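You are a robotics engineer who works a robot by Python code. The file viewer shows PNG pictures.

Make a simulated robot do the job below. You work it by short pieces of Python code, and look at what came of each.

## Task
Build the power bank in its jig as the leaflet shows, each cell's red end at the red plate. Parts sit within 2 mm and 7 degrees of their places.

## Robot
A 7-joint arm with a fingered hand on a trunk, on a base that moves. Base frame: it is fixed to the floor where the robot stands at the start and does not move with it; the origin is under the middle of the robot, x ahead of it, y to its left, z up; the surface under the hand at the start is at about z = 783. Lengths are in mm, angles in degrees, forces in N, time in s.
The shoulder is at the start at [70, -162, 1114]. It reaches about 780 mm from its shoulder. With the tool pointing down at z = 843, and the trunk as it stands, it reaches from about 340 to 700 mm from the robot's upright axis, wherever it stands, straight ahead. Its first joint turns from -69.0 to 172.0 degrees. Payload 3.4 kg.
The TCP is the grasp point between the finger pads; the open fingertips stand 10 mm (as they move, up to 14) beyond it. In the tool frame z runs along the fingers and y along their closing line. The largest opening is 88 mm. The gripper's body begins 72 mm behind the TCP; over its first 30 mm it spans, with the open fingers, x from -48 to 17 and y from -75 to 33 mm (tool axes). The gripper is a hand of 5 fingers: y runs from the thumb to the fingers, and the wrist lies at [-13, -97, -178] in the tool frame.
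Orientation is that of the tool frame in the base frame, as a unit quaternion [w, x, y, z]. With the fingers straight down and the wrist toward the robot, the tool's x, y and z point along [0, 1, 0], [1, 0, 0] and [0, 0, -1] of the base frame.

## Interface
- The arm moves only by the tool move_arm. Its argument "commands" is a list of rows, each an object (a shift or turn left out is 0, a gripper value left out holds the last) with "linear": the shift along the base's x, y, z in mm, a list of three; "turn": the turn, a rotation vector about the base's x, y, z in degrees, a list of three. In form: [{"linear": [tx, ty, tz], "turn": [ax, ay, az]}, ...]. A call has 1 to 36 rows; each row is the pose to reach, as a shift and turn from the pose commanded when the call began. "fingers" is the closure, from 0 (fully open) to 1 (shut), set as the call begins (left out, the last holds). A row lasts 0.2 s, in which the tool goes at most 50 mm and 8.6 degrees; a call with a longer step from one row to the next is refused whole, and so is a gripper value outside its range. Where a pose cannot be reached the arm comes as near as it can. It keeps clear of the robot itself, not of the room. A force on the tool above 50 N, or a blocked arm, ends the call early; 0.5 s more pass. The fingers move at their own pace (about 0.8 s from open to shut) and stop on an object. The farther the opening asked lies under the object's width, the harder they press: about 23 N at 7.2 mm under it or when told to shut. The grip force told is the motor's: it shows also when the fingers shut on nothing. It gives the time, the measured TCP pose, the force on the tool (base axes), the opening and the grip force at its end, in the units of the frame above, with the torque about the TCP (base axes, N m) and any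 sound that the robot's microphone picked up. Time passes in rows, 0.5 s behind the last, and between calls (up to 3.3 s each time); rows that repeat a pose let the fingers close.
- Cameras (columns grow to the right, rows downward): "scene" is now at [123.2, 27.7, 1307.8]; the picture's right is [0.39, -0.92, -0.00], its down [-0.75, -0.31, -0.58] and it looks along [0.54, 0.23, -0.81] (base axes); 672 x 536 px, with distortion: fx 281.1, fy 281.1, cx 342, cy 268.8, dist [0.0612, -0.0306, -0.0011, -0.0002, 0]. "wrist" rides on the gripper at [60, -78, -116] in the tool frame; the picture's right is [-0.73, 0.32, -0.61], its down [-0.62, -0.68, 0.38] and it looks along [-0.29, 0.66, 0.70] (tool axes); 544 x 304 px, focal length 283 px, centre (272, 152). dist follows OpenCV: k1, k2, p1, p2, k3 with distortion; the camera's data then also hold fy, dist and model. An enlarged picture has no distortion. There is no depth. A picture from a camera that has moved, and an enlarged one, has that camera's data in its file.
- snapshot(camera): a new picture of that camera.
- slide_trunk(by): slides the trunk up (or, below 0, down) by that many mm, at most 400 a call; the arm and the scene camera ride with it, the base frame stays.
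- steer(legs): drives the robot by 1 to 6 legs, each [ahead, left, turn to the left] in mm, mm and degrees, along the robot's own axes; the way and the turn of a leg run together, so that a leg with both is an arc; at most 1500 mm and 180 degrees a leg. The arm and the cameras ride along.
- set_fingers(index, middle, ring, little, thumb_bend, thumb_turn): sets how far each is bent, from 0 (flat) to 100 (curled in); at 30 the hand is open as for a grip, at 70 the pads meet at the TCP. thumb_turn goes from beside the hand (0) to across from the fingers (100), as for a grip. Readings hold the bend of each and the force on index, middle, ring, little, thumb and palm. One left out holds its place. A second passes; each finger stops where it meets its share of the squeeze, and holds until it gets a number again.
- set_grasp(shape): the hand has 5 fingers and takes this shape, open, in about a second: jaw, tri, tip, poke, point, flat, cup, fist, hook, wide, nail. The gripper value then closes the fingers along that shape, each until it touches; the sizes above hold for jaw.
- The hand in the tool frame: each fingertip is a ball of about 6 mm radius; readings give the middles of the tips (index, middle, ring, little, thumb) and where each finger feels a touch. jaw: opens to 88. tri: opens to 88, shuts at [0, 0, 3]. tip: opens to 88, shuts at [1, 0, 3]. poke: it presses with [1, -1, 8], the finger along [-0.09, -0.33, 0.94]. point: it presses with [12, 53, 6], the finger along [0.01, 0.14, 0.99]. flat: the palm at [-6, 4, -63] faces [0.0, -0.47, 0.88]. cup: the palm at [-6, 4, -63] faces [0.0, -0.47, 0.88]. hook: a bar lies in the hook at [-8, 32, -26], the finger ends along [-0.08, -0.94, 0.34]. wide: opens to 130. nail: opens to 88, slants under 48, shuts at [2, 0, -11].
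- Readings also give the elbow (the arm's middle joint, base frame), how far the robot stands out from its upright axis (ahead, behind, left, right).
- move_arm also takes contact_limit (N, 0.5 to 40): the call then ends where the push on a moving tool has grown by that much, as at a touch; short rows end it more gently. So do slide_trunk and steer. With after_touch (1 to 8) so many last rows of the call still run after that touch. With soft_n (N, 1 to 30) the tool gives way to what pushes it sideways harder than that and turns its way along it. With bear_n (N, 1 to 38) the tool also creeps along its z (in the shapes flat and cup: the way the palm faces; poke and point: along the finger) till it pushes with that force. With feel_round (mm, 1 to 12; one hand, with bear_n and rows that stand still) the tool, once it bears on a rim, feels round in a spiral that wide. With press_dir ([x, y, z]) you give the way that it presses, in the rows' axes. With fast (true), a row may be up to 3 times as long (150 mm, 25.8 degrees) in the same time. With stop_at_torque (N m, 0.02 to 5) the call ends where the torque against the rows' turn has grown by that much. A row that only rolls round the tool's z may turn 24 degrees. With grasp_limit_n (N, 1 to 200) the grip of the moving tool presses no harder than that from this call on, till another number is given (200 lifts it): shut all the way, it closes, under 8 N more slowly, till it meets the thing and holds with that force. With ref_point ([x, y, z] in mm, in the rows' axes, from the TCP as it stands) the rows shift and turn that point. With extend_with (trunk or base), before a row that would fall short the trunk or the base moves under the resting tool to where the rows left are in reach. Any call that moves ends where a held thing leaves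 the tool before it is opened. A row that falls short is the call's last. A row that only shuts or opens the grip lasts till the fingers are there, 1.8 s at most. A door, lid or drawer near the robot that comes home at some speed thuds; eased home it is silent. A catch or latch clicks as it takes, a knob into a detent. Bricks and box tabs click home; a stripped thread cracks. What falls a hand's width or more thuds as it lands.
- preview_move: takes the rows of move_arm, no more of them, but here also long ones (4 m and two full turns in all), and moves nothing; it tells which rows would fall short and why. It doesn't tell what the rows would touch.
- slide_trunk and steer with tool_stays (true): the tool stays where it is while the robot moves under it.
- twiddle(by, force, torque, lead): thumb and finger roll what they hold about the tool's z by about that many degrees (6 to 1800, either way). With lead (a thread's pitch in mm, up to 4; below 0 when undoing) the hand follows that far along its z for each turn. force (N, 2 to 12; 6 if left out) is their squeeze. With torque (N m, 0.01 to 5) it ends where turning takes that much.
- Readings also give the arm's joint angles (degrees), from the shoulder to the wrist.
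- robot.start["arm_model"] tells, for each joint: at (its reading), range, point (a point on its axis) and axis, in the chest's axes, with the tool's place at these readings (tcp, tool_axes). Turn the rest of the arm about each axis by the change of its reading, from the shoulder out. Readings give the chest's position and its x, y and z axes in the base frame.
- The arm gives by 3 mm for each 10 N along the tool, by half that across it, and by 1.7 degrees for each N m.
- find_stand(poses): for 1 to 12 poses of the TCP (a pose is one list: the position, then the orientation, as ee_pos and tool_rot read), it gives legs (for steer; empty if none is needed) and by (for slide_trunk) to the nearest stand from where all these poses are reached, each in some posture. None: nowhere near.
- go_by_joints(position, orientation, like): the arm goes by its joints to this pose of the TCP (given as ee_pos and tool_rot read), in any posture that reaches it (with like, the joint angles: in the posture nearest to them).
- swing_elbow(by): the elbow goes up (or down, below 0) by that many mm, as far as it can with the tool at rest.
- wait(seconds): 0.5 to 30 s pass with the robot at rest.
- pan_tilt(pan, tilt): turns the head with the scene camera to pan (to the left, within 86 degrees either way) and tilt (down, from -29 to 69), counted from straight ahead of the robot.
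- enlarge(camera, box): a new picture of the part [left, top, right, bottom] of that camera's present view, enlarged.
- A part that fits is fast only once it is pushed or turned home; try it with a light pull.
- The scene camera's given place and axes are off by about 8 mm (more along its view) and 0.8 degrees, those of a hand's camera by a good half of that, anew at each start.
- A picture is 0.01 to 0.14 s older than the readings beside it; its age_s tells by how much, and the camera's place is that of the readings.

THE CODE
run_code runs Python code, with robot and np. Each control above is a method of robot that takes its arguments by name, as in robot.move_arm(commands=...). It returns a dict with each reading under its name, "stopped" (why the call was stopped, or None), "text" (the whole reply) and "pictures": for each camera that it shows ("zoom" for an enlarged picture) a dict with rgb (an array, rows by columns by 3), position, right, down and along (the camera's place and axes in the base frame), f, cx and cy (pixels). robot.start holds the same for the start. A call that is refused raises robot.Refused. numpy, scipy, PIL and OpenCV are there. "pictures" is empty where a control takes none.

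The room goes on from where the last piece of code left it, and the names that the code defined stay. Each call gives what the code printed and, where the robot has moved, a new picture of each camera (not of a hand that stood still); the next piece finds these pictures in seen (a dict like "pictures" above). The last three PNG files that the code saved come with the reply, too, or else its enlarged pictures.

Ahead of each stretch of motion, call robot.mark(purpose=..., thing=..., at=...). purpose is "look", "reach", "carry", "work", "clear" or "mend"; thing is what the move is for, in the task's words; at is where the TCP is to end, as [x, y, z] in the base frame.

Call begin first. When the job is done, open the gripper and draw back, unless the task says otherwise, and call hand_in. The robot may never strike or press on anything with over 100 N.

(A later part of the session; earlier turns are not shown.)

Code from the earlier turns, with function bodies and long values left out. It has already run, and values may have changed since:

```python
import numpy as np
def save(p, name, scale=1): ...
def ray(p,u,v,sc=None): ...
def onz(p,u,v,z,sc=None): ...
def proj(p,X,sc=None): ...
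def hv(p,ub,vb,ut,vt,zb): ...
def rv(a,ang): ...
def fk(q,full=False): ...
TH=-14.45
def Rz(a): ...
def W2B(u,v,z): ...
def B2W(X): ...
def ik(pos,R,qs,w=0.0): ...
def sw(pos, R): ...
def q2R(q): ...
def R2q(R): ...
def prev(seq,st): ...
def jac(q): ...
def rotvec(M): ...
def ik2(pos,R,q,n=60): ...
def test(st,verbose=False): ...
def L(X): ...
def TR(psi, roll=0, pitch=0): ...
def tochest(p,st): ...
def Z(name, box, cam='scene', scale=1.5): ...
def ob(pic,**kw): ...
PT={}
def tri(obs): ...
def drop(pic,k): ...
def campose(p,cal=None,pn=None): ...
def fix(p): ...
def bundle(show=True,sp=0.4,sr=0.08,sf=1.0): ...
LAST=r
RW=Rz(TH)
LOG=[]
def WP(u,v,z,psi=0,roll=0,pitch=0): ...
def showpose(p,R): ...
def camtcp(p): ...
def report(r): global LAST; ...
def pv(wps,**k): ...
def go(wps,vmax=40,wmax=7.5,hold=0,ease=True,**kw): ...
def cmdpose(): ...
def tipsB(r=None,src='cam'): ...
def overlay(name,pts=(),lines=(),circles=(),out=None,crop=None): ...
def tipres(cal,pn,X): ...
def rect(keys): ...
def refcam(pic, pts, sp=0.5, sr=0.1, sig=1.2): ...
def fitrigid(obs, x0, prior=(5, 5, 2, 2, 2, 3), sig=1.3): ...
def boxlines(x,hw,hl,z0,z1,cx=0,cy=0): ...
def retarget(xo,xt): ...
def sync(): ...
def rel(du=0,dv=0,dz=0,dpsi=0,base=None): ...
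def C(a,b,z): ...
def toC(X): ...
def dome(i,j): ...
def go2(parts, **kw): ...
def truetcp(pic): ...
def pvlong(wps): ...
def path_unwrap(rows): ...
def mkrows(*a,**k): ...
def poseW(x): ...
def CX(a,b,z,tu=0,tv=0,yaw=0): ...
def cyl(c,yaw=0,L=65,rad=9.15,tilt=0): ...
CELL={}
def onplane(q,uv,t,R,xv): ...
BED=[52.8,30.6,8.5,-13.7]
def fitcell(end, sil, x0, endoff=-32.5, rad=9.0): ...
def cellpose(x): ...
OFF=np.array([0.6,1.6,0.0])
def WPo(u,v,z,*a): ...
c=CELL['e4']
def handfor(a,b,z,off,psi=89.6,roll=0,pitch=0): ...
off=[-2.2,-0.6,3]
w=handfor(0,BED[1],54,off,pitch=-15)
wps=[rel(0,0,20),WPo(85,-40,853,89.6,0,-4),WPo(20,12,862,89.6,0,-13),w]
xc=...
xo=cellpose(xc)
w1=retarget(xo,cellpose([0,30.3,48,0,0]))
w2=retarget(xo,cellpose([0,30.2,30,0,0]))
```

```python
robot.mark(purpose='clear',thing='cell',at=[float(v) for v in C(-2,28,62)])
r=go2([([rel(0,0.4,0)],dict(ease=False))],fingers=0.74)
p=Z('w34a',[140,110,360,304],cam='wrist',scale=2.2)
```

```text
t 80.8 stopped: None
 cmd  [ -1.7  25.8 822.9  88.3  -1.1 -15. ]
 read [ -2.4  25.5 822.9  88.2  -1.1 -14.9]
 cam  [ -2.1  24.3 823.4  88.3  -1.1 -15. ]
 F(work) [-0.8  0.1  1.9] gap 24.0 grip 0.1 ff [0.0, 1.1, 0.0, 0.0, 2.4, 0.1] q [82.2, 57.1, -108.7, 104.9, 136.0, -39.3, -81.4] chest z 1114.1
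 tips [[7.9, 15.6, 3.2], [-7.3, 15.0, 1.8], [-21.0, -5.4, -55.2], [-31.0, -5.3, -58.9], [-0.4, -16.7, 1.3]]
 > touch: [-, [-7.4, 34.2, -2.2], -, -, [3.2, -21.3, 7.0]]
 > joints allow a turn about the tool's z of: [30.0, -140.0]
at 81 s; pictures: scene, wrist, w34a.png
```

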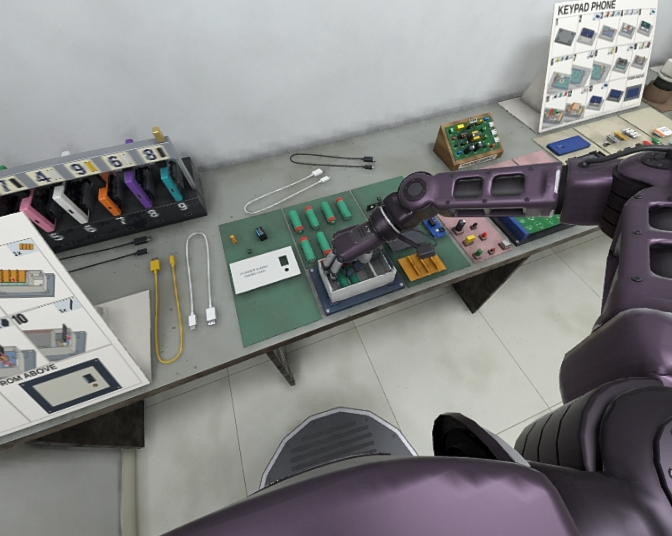

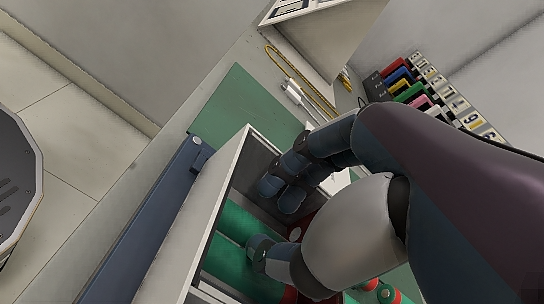

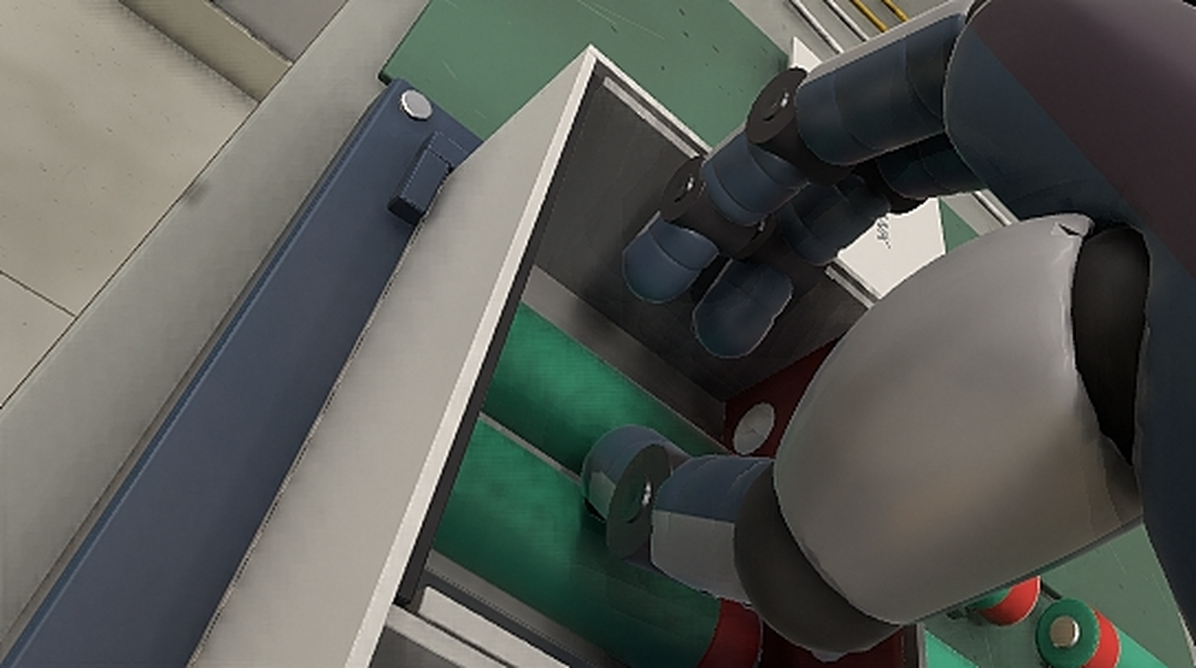

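```python
c=CELL['e1']
r=go2([([rel(0,-1.5,5),rel(0,-2,30)],dict(vmax=14))])
robot.mark(purpose='reach',thing='cell',at=[float(v) for v in W2B(c[0]-2,c[1],795)])
OFF=np.array([0.6,1.2,0])
r=go2([([WPo(40,42,860,89.6,0,-10),WPo(96,64,842,89.6,0,-5),WPo(c[0]-2,c[1]-0.3,812,89.6,0,-5)],dict(vmax=30,hold=1))],fingers=0.72)
p=Z('w35a',[140,95,340,290],cam='wrist',scale=2); overlay('w35a',lines=sum([cyl(cc,-0.3,65,9) for k,cc in CELL.items() if k in('e1','n2')],[]))
p=Z('s35a',[280,200,405,315],scale=1.9)
```

```text
t 82.1 stopped: None
 cmd  [ -1.7  23.8 852.9  88.3  -1.1 -15. ]
 read [ -1.6  25.6 853.8  88.2  -1.1 -14.9]
 cam  [ -1.2  23.7 851.7  88.5  -1.2 -15. ]
 F(work) [ 1.   0.7 -0.1] gap 19.9 grip 0.2 ff [0.0, 0.1, 0.0, 0.1, 0.0, 0.1] q [86.0, 58.7, -107.7, 107.4, 135.1, -41.6, -77.0] chest z 1114.1
 tips [[6.8, 17.8, 3.2], [-8.2, 16.8, 2.9], [-21.2, -6.2, -47.4], [-31.4, -5.9, -54.1], [-0.7, -18.5, 3.5]]
 > joints allow a turn about the tool's z of: [30.0, -140.0]
t 83.9 stopped: None
 cmd  [102.6  67.1 812.   89.6  -0.   -5. ]
 read [103.9  66.7 813.   89.7   0.3  -5.4]
 cam  [104.5  65.2 812.9  89.7   0.3  -5.5]
 F(work) [-0.1 -0.5  0. ] gap 20.8 grip 0.0 ff [0.1, 0.1, 0.1, 0.0, 0.1, 0.0] q [85.3, 33.4, -108.9, 77.4, 135.6, -48.6, -76.1] chest z 1108.6
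 tips [[7.5, 19.7, 4.0], [-7.9, 17.9, 2.9], [-21.2, -6.2, -47.4], [-29.7, -7.7, -51.5], [0.0, -19.6, 3.3]]
 > joints allow a turn about the tool's z of: [40.0, -40.0]
at 84 s; pictures: scene, wrist, w35a.png, s35a.png
```

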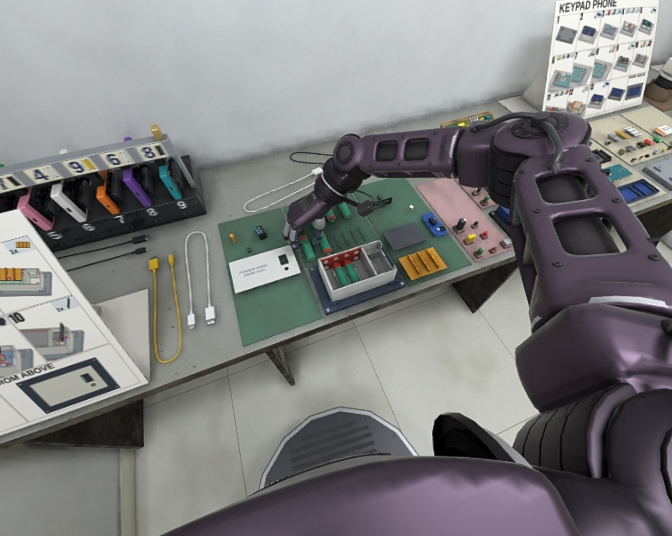

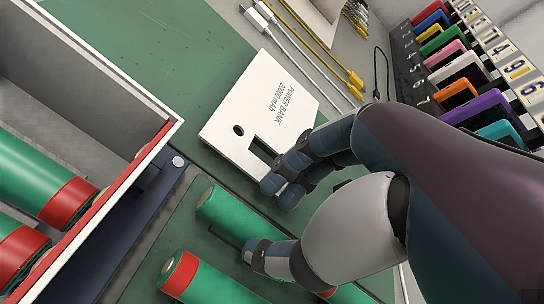

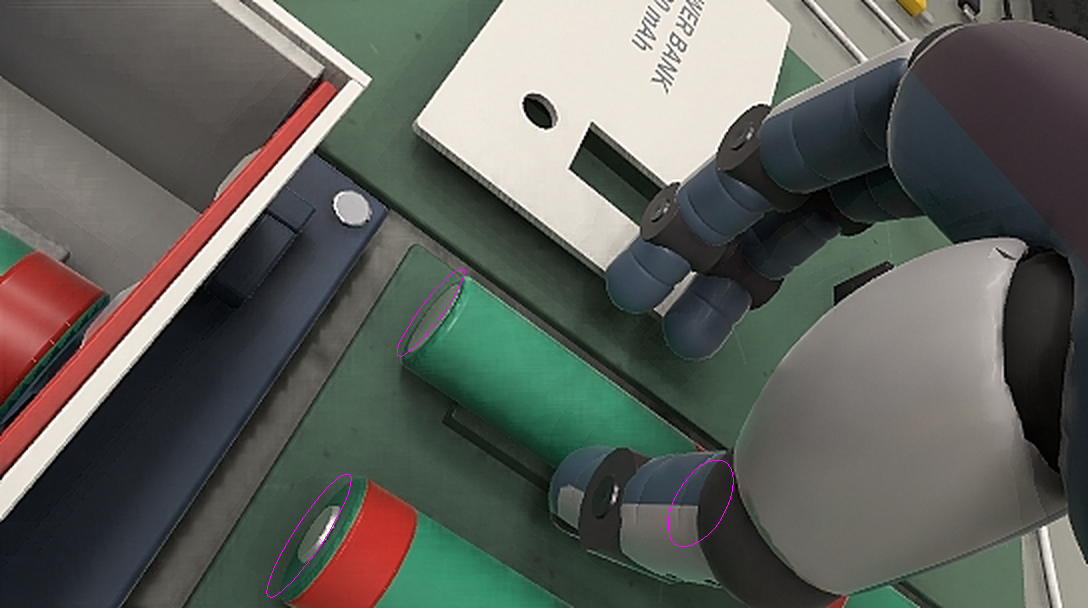

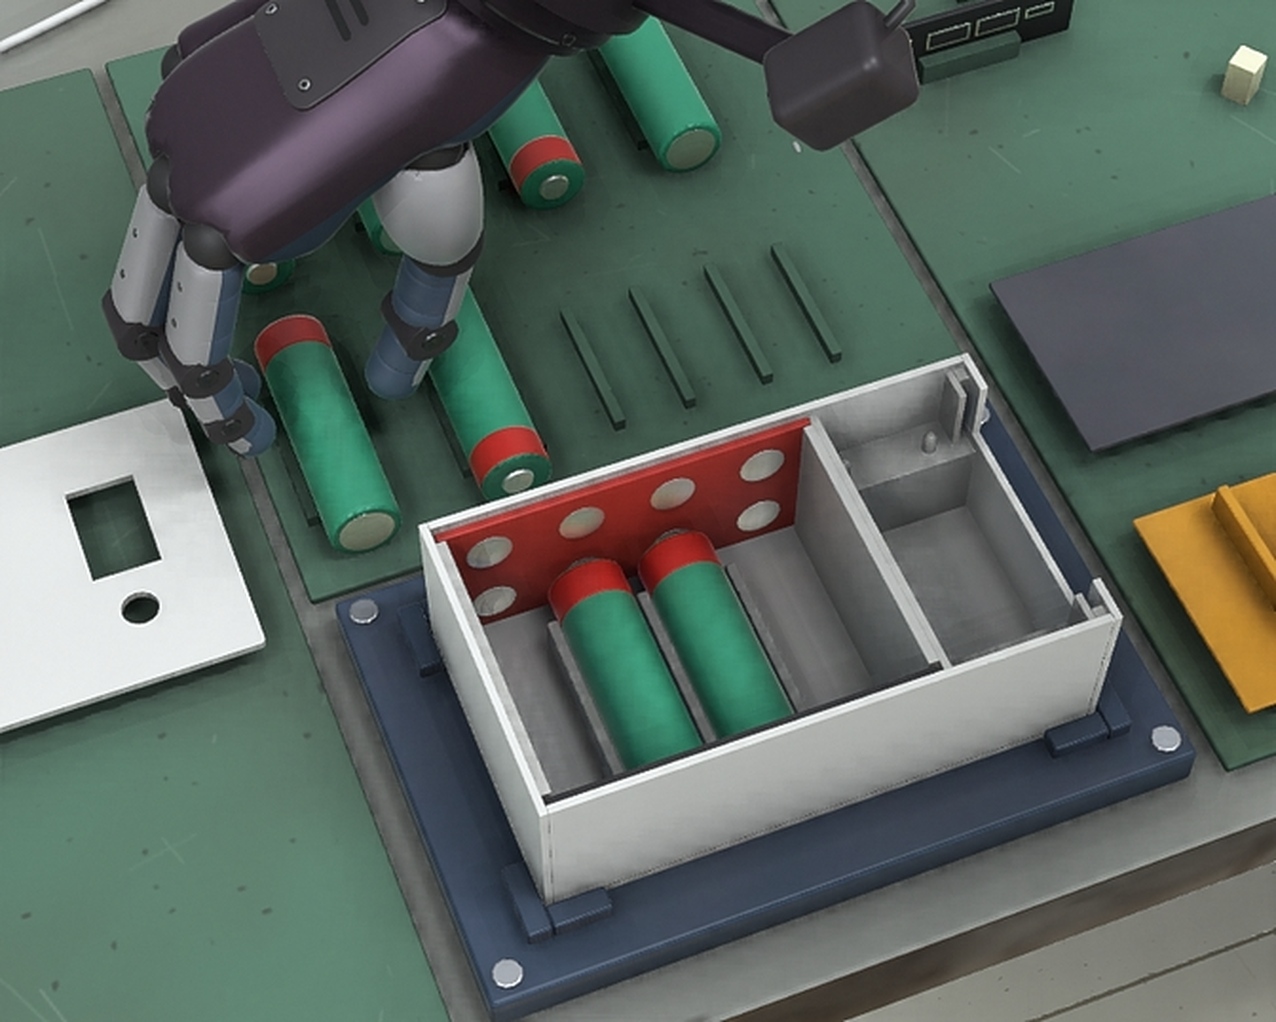

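```python
r=go2([([rel(-1.3,0.2,-17.2)],dict(vmax=10))])
r=go([rel()],fingers=0.95,grasp_limit_n=10)
t,R=LOG[-1]['cam']; off=R.T@(W2B(*CELL['e1'])-t); print('off',off)
w=handfor(0,38,54,[off[0],-0.5,3],pitch=-20)
robot.mark(purpose='carry',thing='cell',at=[float(v) for v in C(-2,36,38)])
wps=[rel(0,0,20),WPo(85,62,853,89.6,0,-8),WPo(22,38,862,89.6,0,-18),w]
pv(wps,vmax=30)
r=go(wps,vmax=30,hold=1)
p=Z('w36a',[140,95,340,270],cam='wrist',scale=2.2); overlay('w36a',pts=[PT[k] for k in ['sNL','CNL','iwLn','iwRn','CFL']])
p=Z('s36a',[300,225,405,315],scale=1.9)
```

```text
t 85.2 stopped: None
 cmd  [101.3  67.3 794.8  89.6  -0.   -5. ]
 read [102.1  67.4 796.6  89.6   0.3  -5.3]
 cam  [102.1  66.3 795.6  89.7   0.2  -5.4]
 F(work) [-0.1 -0.8 -0.4] gap 23.1 grip 0.0 ff [0.0, 0.1, 0.0, 0.0, 0.1, 0.0] q [82.9, 33.0, -108.5, 76.3, 134.8, -47.7, -77.3] chest z 1108.6
 tips [[7.5, 19.7, 4.0], [-7.9, 17.9, 2.9], [-21.2, -6.2, -47.4], [-29.7, -7.7, -51.5], [0.0, -19.6, 3.3]]
 > joints allow a turn about the tool's z of: [40.0, -40.0]
t 86.5 stopped: None
 cmd  [101.3  67.3 794.8  89.6  -0.   -5. ]
 read [102.   67.3 796.2  89.6   0.3  -5.3]
 cam  [102.   66.2 795.2  89.7   0.2  -5.4]
 F(work) [-0.2 -0.8  0.5] gap 13.1 grip 10.1 ff [4.8, 4.6, 0.0, 0.1, 10.4, 0.0] q [82.9, 33.0, -108.5, 76.3, 134.8, -47.7, -77.3] chest z 1108.6
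 tips [[6.4, 11.8, 2.6], [-6.7, 12.5, 2.9], [-21.3, -5.7, -51.5], [-30.0, -7.4, -55.9], [-0.1, -13.9, 2.5]]
 > mean force: [-0.07, -0.26, 0.44]
 > touch: [[7.2, 9.2, 3.4], [-7.3, 9.4, 4.9], -, -, [-0.2, -10.0, 3.6]]
 > joints allow a turn about the tool's z of: [40.0, -40.0]
off [-2.  -0.3  3.4]
7 rows: every row is in reach
t 88.6 stopped: None
 cmd  [ -1.9  33.1 847.9  89.6  -0.  -20. ]
 read [ -2.9  33.  847.7  89.7   0.4 -20. ]
 cam  [ -2.5  32.8 847.5  89.7   0.2 -20.1]
 F(work) [-0.3 -0.9 -0.4] gap 13.0 grip 10.0 ff [5.2, 4.4, 0.0, 0.0, 9.5, 0.0] q [80.4, 57.9, -103.2, 104.3, 141.2, -44.3, -83.6] chest z 1111.8
 tips [[6.4, 11.8, 2.6], [-6.7, 12.5, 2.9], [-21.8, -5.5, -54.0], [-30.9, -5.8, -59.3], [0.2, -12.6, 2.3]]
 > touch: [[7.4, 9.5, 2.7], [-6.9, 9.1, 3.5], -, -, [0.0, -8.9, 1.8]]
 > joints allow a turn about the tool's z of: [40.0, -130.0]
at 89 s; pictures: scene, wrist, w36a.png, s36a.png
```

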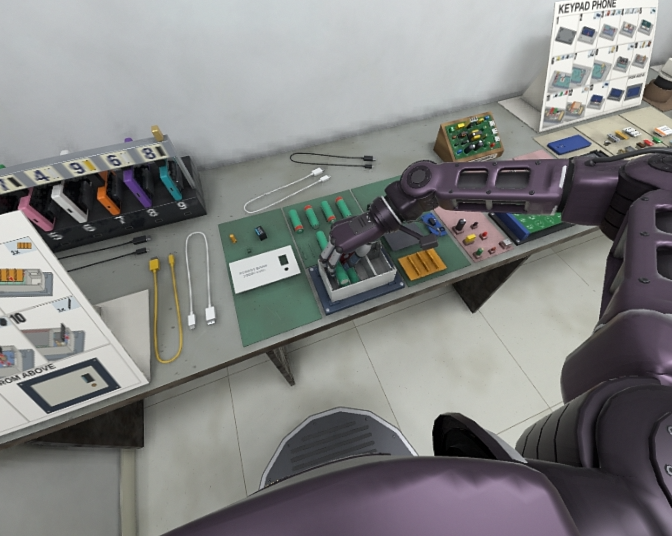

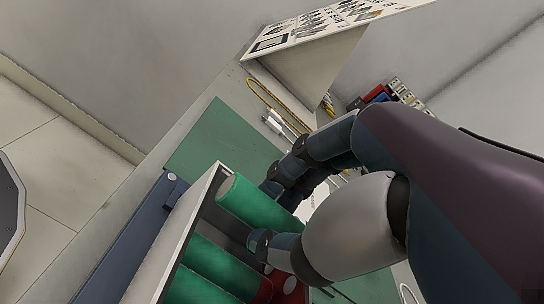

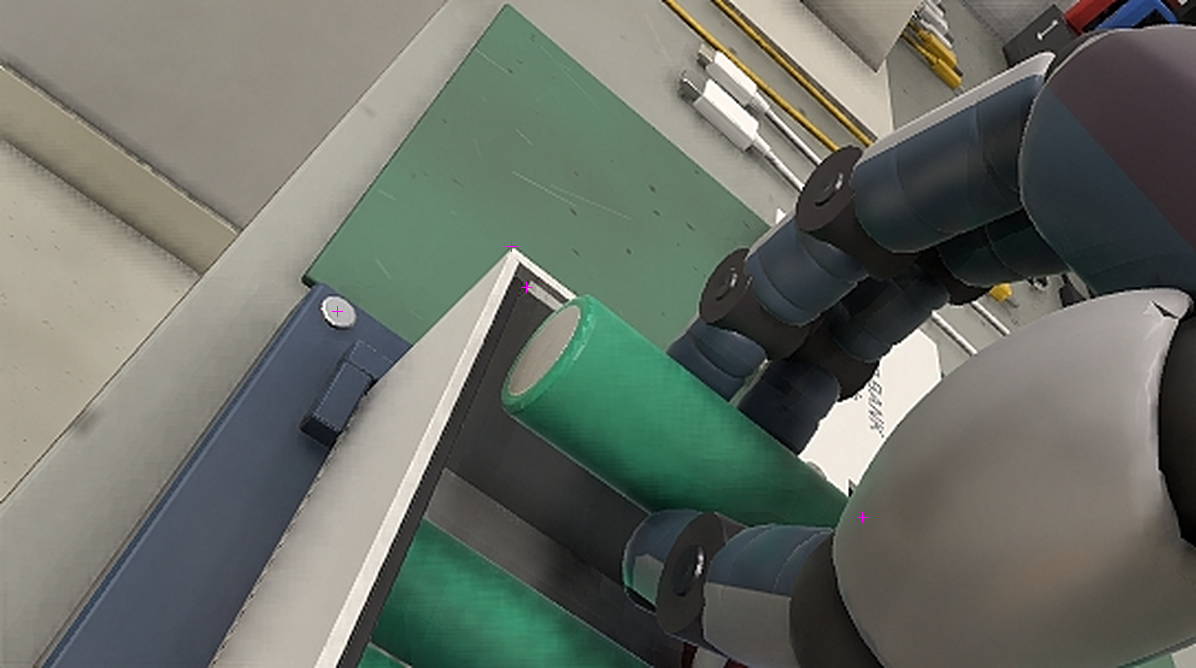

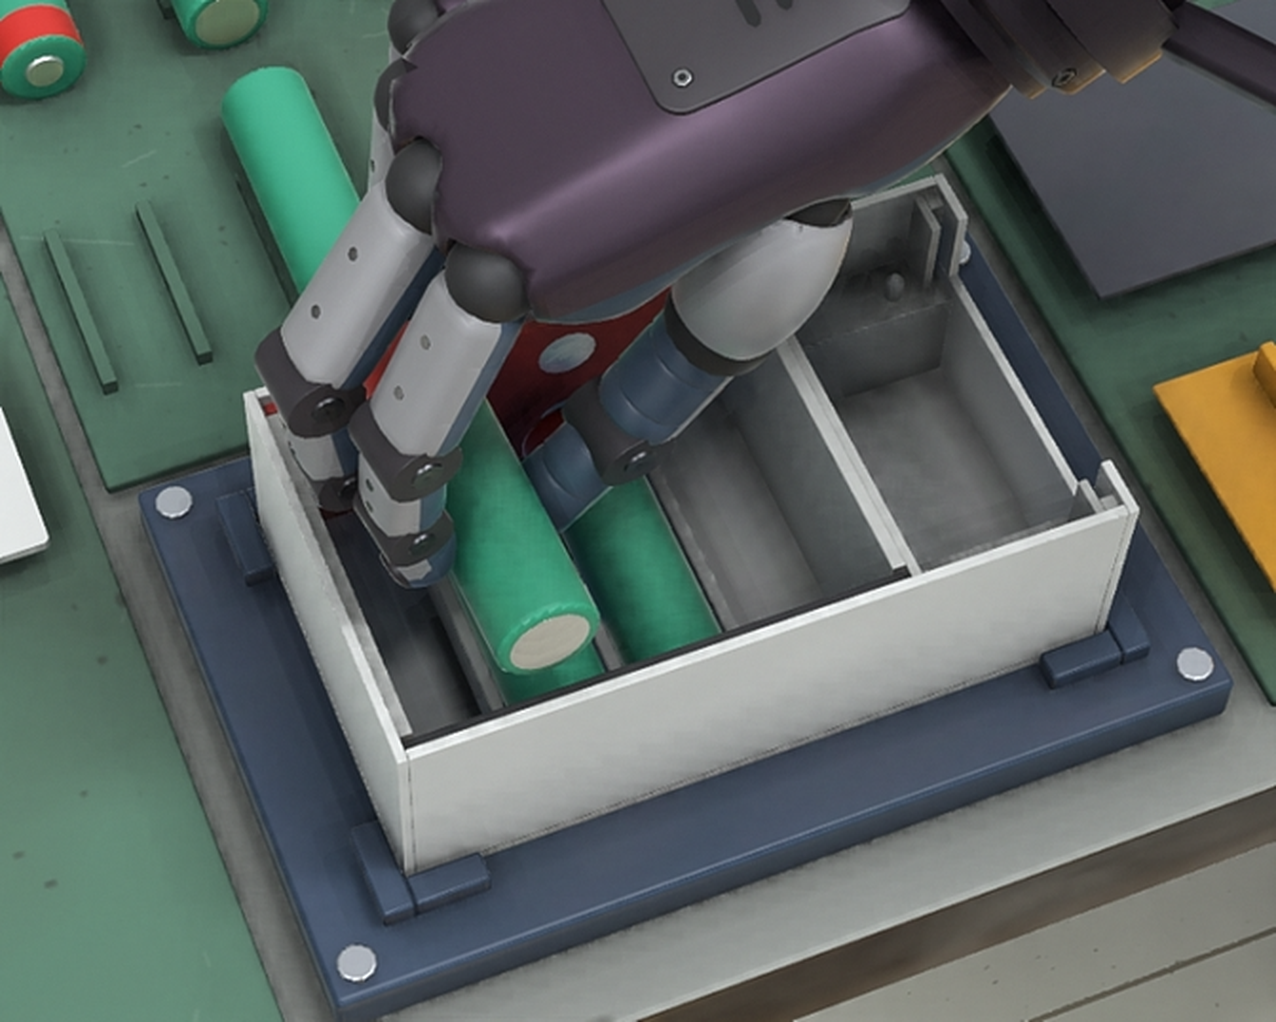

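```python
refcam('s36a',dict(sFL=(173,501),sNL=(357,963),sNR=(1194,664),CFL=(244,393),CFR=(940,173),CNR=(1139,508),n5=(44,69)))
refcam('w36a',dict(sNL=(339,312),CNL=(514,246)),sp=0.6)
xc=fitcell([('s36a',(550,642)),('w36a',(544,351))],[('s36a',(455,575)),('s36a',(495,652)),('s36a',(485,398)),('s36a',(592,605)),('w36a',(600,303)),('w36a',(848,495)),('w36a',(512,414)),('w36a',(648,511))],[0,38,54,0,0])
xo=cellpose(xc)
w1=retarget(xo,cellpose([0,38.8,48,0,0])); w2=retarget(xo,cellpose([0,38.8,38,0,0]))
r=go2([([w1],dict(vmax=3.5,ease=False)),([w2],dict(vmax=4,ease=False))],contact_limit=3)
if not r['stopped']:
    robot.mark(purpose='clear',thing='cell',at=[float(v) for v in C(-2,36,62)])
    r=go2([([rel()],dict(ease=False))],fingers=0.74)
p=Z('w37a',[140,110,360,304],cam='wrist',scale=2.2)
```

```text
refcam ('scene', 52) [ 0.26 -0.13 -0.05 -0.04  0.   -0.01] before [ 1.9 -1.9  1.  -3.7  1.8 -3.9  0.8 -2.8  2.3 -1.8  1.  -1.2  1.7 -0.7] after [ 0.3  0.3 -0.5 -1.2  0.5 -1.5 -0.8 -0.5  1.   0.4 -0.3  1.2  0.   1.2]
refcam ('wrist', 52) [-0.15  0.07 -0.29  0.01  0.02  0.01] before [-1.3 -0.8 -2.7  0.8] after [ 0.4 -0.8 -0.6  0.7]
cell [ 0.   39.08 54.05  1.97 -1.3 ] res [ 0.4 -0.2  0.3 -0.2  0.6  0.5 -0.2 -1.  -0.2 -0.9  0.4  0.  -0.6  0.2]
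t 89.9 stopped: None
 cmd  [ -2.   32.8 831.8  88.1  -1.4 -20. ]
 read [ -3.   33.7 832.5  88.   -1.1 -20.2]
 cam  [ -3.1  33.4 833.   88.2  -1.1 -20.3]
 F(work) [ 0.1 -0.5 -1.5] gap 12.8 grip 9.3 ff [5.6, 4.1, 0.0, 0.0, 9.7, 0.0] q [77.7, 58.5, -102.9, 104.8, 140.3, -40.8, -85.2] chest z 1111.8
 tips [[6.4, 11.8, 2.6], [-6.7, 12.5, 2.9], [-21.6, -4.2, -55.1], [-31.2, -4.3, -59.9], [0.5, -13.3, 3.4]]
 > touch: [[6.8, 8.5, 2.5], [-7.2, 8.9, 2.6], -, -, [0.7, -9.5, 2.3]]
 > joints allow a turn about the tool's z of: [40.0, -140.0]
t 91.2 stopped: None
 cmd  [ -2.   32.8 831.8  88.1  -1.4 -20. ]
 read [ -3.1  34.1 832.1  88.   -1.1 -20.2]
 cam  [ -3.2  33.7 832.6  88.2  -1.  -20.3]
 F(work) [0.1 0.  0.4] gap 21.0 grip 0.1 ff [0.0, 0.0, 0.0, 0.1, 0.1, 0.1] q [77.7, 58.5, -102.9, 104.8, 140.3, -40.7, -85.2] chest z 1111.8
 tips [[6.5, 17.1, 4.3], [-7.0, 16.6, 3.3], [-21.5, -6.6, -48.3], [-31.3, -5.8, -55.7], [-0.4, -17.7, 2.8]]
 > mean force: [-0.1, -0.18, -0.19]
 > joints allow a turn about the tool's z of: [40.0, -140.0]
at 91 s; pictures: scene, wrist, w37a.png
```

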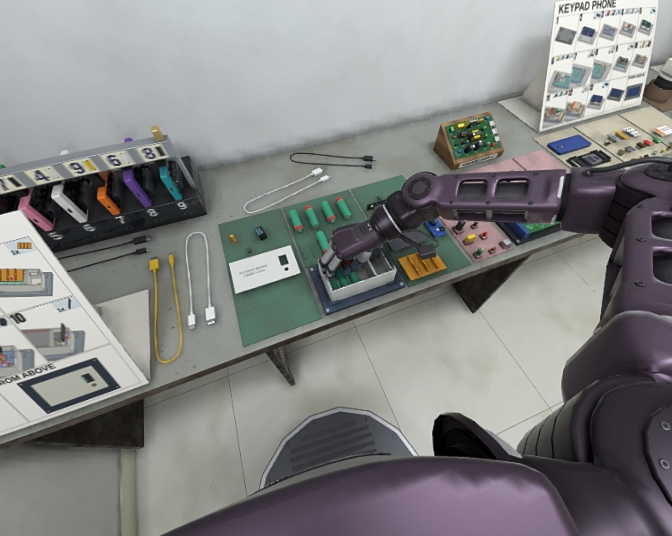

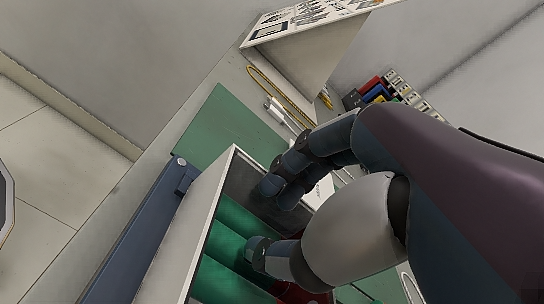

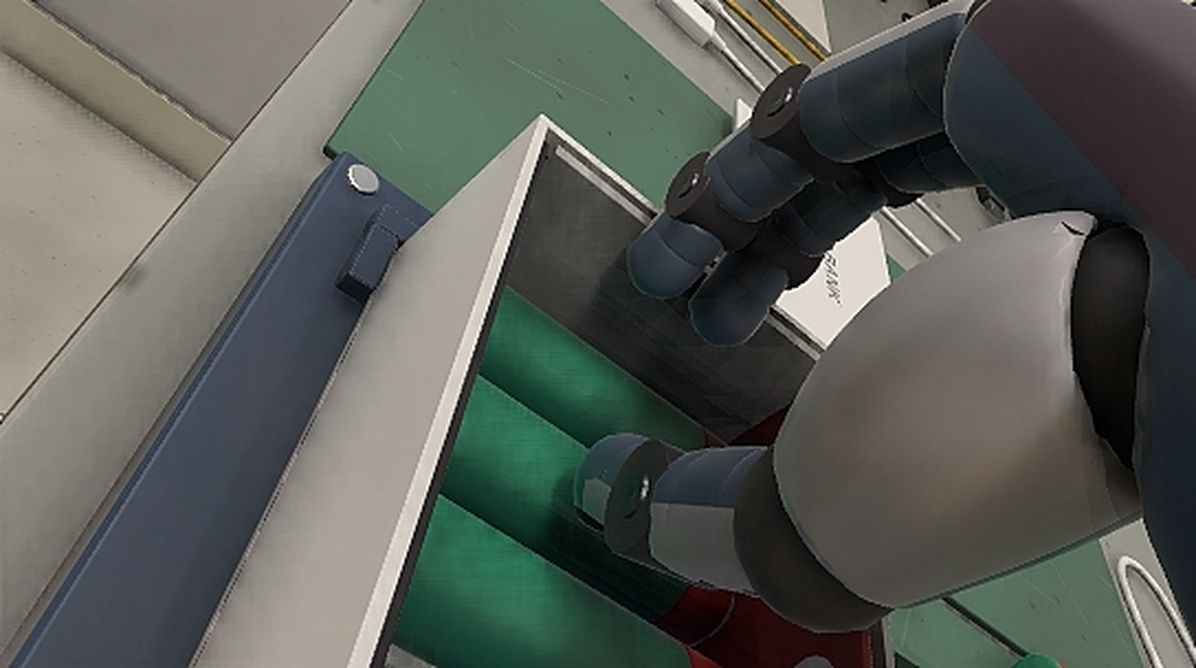

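```python
refcam('s35a',dict(sFL=(363,611),sNL=(507,973),sNR=(1166,739),CFL=(419,526),CFR=(968,353),CNR=(1121,615),n7=(553,186),e8=(690,149)))
xc=fitcell([('s35a',(517,481)),('w35a',(320,535))],[('s35a',(432,378)),('s35a',(468,455)),('s35a',(472,292)),('s35a',(537,432)),('s36a',(224,122)),('s36a',(301,80))],[*toC(W2B(104.3,26,791.8)),0,0])
CELL['n2']=B2W(C(*xc[:3])); print(CELL['n2'])
st=(*B2W([105,408.4,0])[:2],-20.77-TH,1112)
for k in ['n2','n5','n7']:
  c=CELL[k]
  for ro,pi in [(0,0),(6,0),(6,5),(12,5)]:
    q=np.array(LAST['joint angles'])
    for p in [(40,40,870,30,0,0),(c[0],c[1],860,-40,ro,pi),(c[0],c[1],795,-90.4,ro,pi)]:
        q,e,m,el=ik2(*tochest(p,st),q,50)
    print(k,ro,pi,q.round(),round(e,1),round(m),end=' | ')
    pvlong([rel(0,-2,28),WP(40,40,870,30,0,-5),WP(c[0]-15,c[1],850,-50,ro,pi),WP(c[0],c[1],815,-90.4,ro,pi),WP(c[0],c[1],795,-90.4,ro,pi)])
```

```text
refcam ('scene', 49) [ 0.18 -0.19 -0.06 -0.03 -0.01 -0.03] before [ 1.9 -2.3  1.9 -2.8  1.3 -3.6  1.  -3.1  0.2 -1.9  2.7 -0.3  2.1 -1.   2.3 -1.7] after [ 0.1 -0.2  0.3 -0.4 -0.2 -1.6 -0.7 -0.9 -1.5  0.1  1.2  1.8  0.4  1.   0.5  0.2]
cell [106.45  33.03   0.01   0.45   0.74] res [ 0.7 -1.1  0.8 -0.7 -0.3 -0.3  0.1 -1.1  1.2  0.8  0.2 -1.2]
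[105.9  26.6 790.9]
n2 0 0 [ 101.    2. -140.   79.   96.  -78.  156.] 0.0 3 | every row is in reach
n2 6 0 [ 101.    3. -140.   85.   90.  -76.  165.] 0.0 5 | every row is in reach
n2 6 5 [ 101.    8. -137.   87.   88.  -74.  164.] 0.0 7 | every row is in reach
n2 12 5 [ 100.   10. -135.   93.   79.  -76.  172.] 0.0 0 | every row is in reach
n5 0 0 [  85.  -13. -136.   30.   97.  -86.  128.] 0.0 -5 | would fall short: row 5 (row 5: joint 3, 6 at its end (1 is at the shoulder); short by 11.0 mm and 1.0 degrees; no clear posture reaches the last pose from here; it does with the base 100.0 mm ahead and 0.0 to the left; it does with the tool turned by [8.0, -13.0, 0.0] degrees about the base axes; with extend_with the robot looks for a place from which the rows are in reach)
n5 6 0 [  90.   -9. -136.   45.   94.  -82.  141.] 0.0 -1 | every row is in reach
n5 6 5 [  91.   -5. -134.   50.   94.  -78.  142.] 0.0 3 | every row is in reach
n5 12 5 [  93.   -2. -133.   59.   88.  -75.  152.] 0.0 6 | every row is in reach
n7 0 0 [  90.    0. -136.   45.   94.  -81.  130.] 0.0 0 | every row is in reach
n7 6 0 [  92.    3. -135.   56.   88.  -78.  141.] 0.0 3 | every row is in reach
n7 6 5 [  93.    7. -133.   58.   89.  -75.  140.] 0.0 6 | every row is in reach
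n7 12 5 [  94.   10. -132.   66.   81.  -73.  150.] 0.0 8 | every row is in reach
at 91 s; pictures: scene, wrist
```

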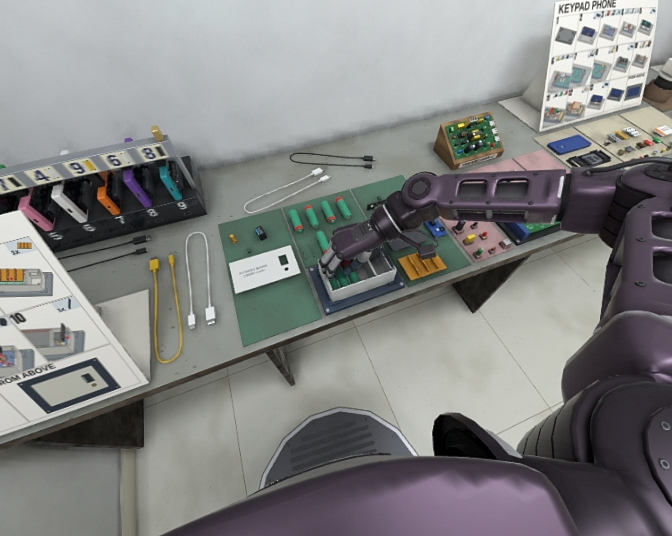

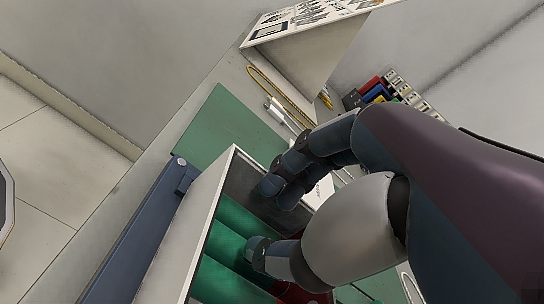

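```python
c=CELL['n2']=np.array([105.0,26.7,791.8])
r=go2([([rel(0,-1,6),rel(0,-2,26)],dict(vmax=14,ease=False))])
robot.mark(purpose='reach',thing='cell',at=[float(v) for v in W2B(c[0]+2,c[1],795)])
wps=[WPo(25,32,868,45,0,-10),WPo(65,30,865,-10,1,0),WPo(100,27,845,-62,2,3),WPo(c[0]+2,c[1],813,-90,3,4)]
pv(wps,wmax=8.2)
r=go(wps,wmax=8.2,fingers=0.68,hold=1)
p=Z('w38a',[140,95,340,290],cam='wrist',scale=2.2); overlay('w38a',lines=cyl(c,0,65,9),pts=[PT[k] for k in ['sFL','sFR','CFL','CFR','iwRf']])
p=Z('s38a',[280,200,405,315],scale=1.9)
```

```text
t 92.1 stopped: None
 cmd  [ -2.   30.8 857.8  88.1  -1.4 -20. ]
 read [ -1.5  31.2 857.2  88.   -1.2 -20.1]
 cam  [ -2.   29.8 857.5  88.3  -1.1 -20.3]
 F(work) [-0.  -0.6  0.6] gap 21.3 grip 0.1 ff [0.1, 0.0, 0.0, 0.0, 0.0, 0.0] q [80.7, 60.0, -101.9, 106.8, 139.6, -42.7, -81.4] chest z 1111.8
 tips [[6.5, 17.1, 4.3], [-7.0, 16.6, 3.3], [-20.8, -6.1, -47.0], [-29.8, -7.4, -53.1], [-0.4, -17.7, 2.8]]
 > joints allow a turn about the tool's z of: [40.0, -130.0]
24 rows: every row is in reach
t 97.6 stopped: None
 cmd  [107.6  27.9 813.  -89.8   3.    4. ]
 read [108.5  28.7 811.9 -89.9   2.9   4.2]
 cam  [107.5  27.2 813.1 -89.9   2.8   4. ]
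 F(work) [-1.4  0.3  0.2] gap 26.8 grip 0.1 ff [0.0, 0.0, 0.1, 0.0, 0.1, 0.0] q [101.2, 8.9, -132.0, 85.4, 89.6, -80.5, 158.5] chest z 1110.5
 tips [[6.2, 20.3, 4.1], [-7.7, 20.5, 3.0], [-20.8, -6.1, -47.0], [-29.9, -7.0, -51.5], [0.1, -21.2, 2.6]]
 > joints allow a turn about the tool's z of: [40.0, -230.0]
at 98 s; pictures: scene, wrist, w38a.png, s38a.png
```

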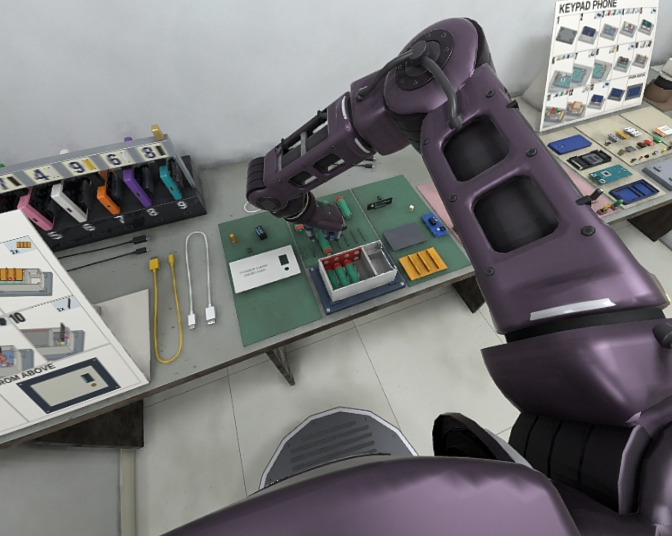

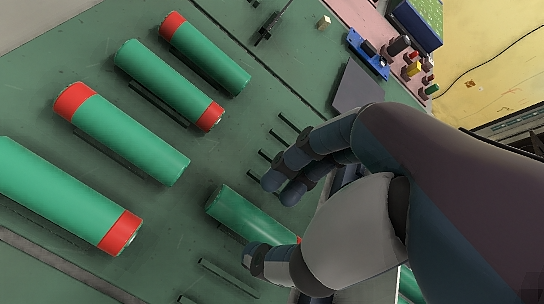

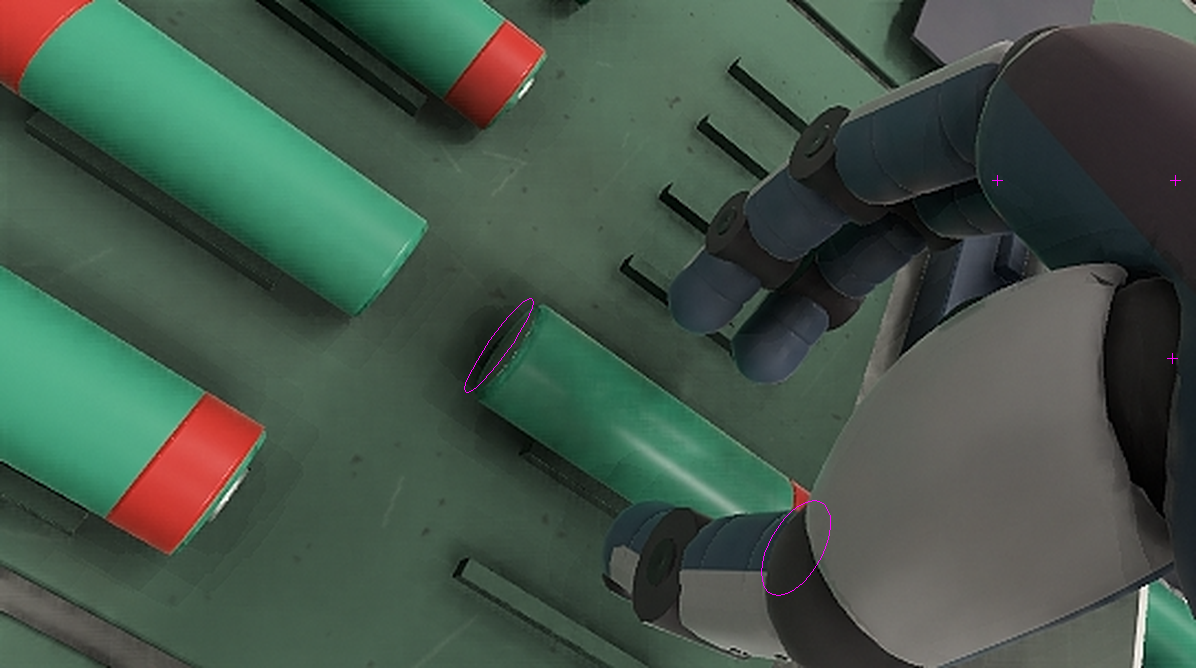

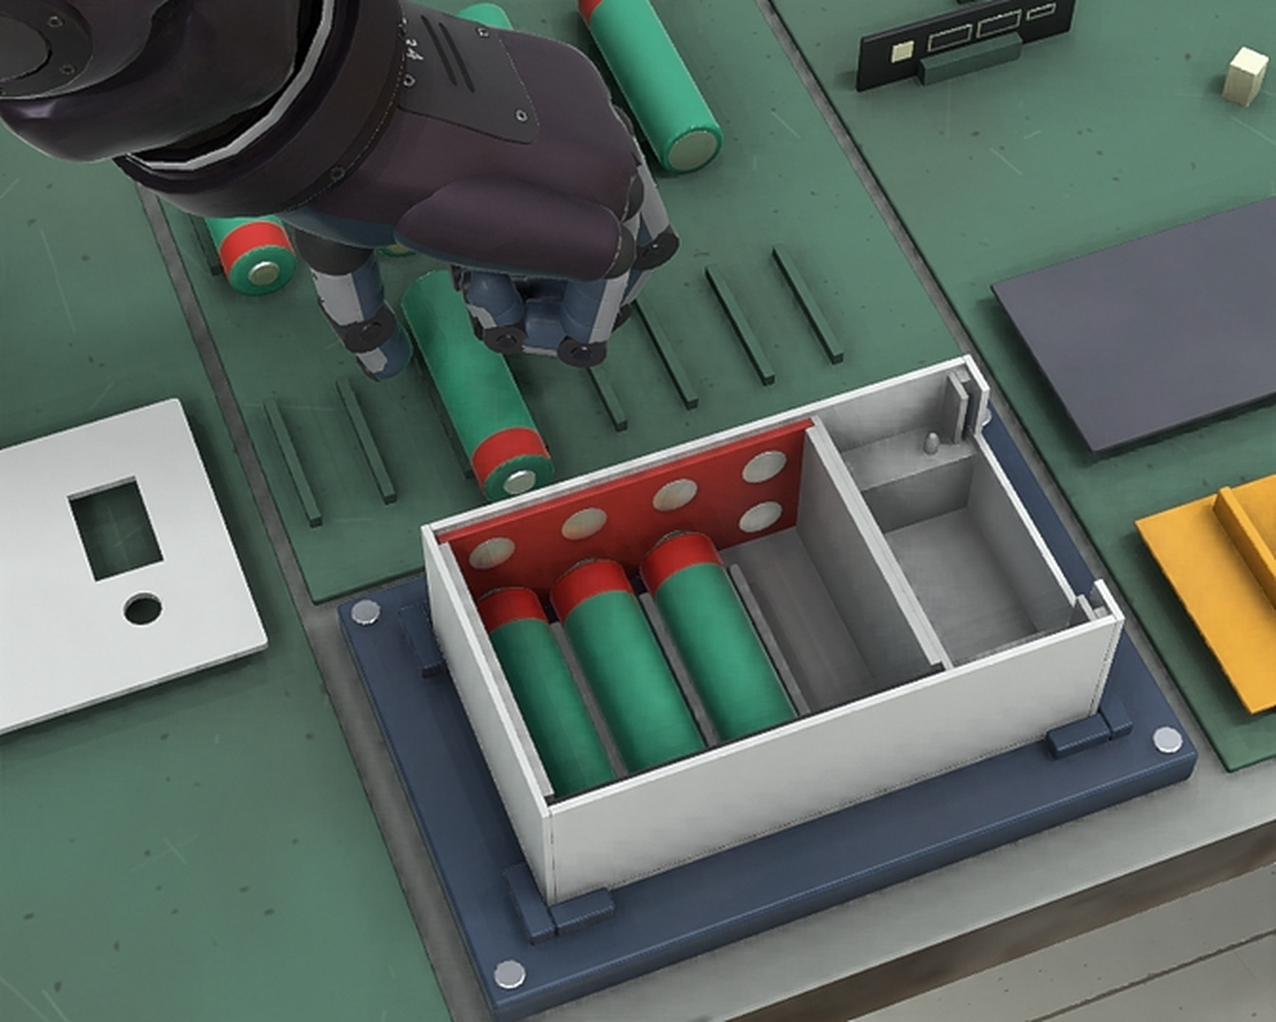

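```python
r=go2([([rel(-1.7,-0.4,-18.2)],dict(vmax=10))])
r=go([rel()],fingers=0.95,grasp_limit_n=10)
t,R=LOG[-1]['cam']; off=R.T@(W2B(103.5,26.7,791.8)-t); print('off',off)
w=handfor(0,1.3,54,[-2,0,3],roll=3,pitch=12)
robot.mark(purpose='carry',thing='cell',at=[float(v) for v in C(-2,1,40)])
wps=[rel(0,0,22),WPo(100,25,850,-68,3,4),WPo(70,18,864,-10,3,6),WPo(25,3,864,55,3,10),w]
pv(wps,wmax=8.2)
r=go(wps,wmax=8.2,hold=1)
p=Z('w39a',[140,95,340,270],cam='wrist',scale=2.2); overlay('w39a',pts=[PT[k] for k in ['sNL','CNL','iwLn','iwRn','CFL']])
p=Z('s39a',[300,225,405,315],scale=1.9)
```

```text
t 98.7 stopped: None
 cmd  [105.9  27.5 794.8 -89.8   3.    4. ]
 read [106.1  27.1 795.1 -89.8   2.8   4.1]
 cam  [106.2  26.2 794.9 -89.9   2.9   4. ]
 F(work) [ 0.7 -0.1  0.9] gap 26.8 grip 0.2 ff [0.0, 0.7, 0.1, 0.1, 0.0, 0.0] q [98.8, 8.5, -132.6, 84.3, 88.0, -79.5, 159.1] chest z 1110.5
 tips [[6.2, 20.3, 4.1], [-7.7, 20.5, 3.0], [-20.8, -6.1, -47.0], [-29.9, -7.0, -51.5], [0.1, -21.2, 2.6]]
 > touch: [-, [-11.3, 18.5, 10.0], -, -, -]
 > joints allow a turn about the tool's z of: [40.0, -230.0]
t 99.8 stopped: None
 cmd  [105.9  27.5 794.8 -89.8   3.    4. ]
 read [105.9  27.1 795.4 -89.8   2.8   4.1]
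 cam  [106.   26.1 795.1 -89.9   2.9   4. ]
 F(work) [-0.  -0.7  1.3] gap 17.4 grip 9.9 ff [3.6, 2.9, 0.0, 0.0, 5.8, 0.0] q [98.9, 8.6, -132.6, 84.4, 88.0, -79.5, 159.1] chest z 1110.5
 tips [[7.5, 13.8, 3.0], [-6.4, 13.8, 3.8], [-20.6, -5.5, -50.8], [-30.2, -6.8, -56.2], [-0.1, -12.3, 2.2]]
 > mean force: [-0.03, -0.03, 0.49]
 > touch: [[8.1, 9.9, 3.1], [-7.1, 10.8, 4.2], -, -, [-0.3, -8.2, 1.5]]
 > joints allow a turn about the tool's z of: [40.0, -230.0]
off [-2.7 -0.4  3.2]
24 rows: every row is in reach
t 105.3 stopped: None
 cmd  [ -2.   -2.5 847.9  90.2   3.1  12. ]
 read [ -1.6  -1.4 848.5  90.1   3.2  12. ]
 cam  [ -1.2  -3.8 849.3  90.3   3.2  11.6]
 F(work) [-0.5 -0.2  0.2] gap 16.7 grip 10.5 ff [4.2, 4.1, 0.0, 0.1, 8.1, 0.0] q [99.4, 49.3, -116.6, 109.5, 111.0, -52.9, -46.9] chest z 1110.7
 tips [[7.5, 13.8, 3.0], [-6.4, 13.8, 3.8], [-21.2, -4.2, -55.2], [-31.6, -4.7, -59.6], [-0.1, -12.3, 2.2]]
 > touch: [[6.4, 9.5, 2.9], [-7.1, 10.1, 2.6], -, -, [-0.9, -7.5, 2.1]]
 > joints allow a turn about the tool's z of: [180.0, -80.0]
at 105 s; pictures: scene, wrist, w39a.png, s39a.png
```

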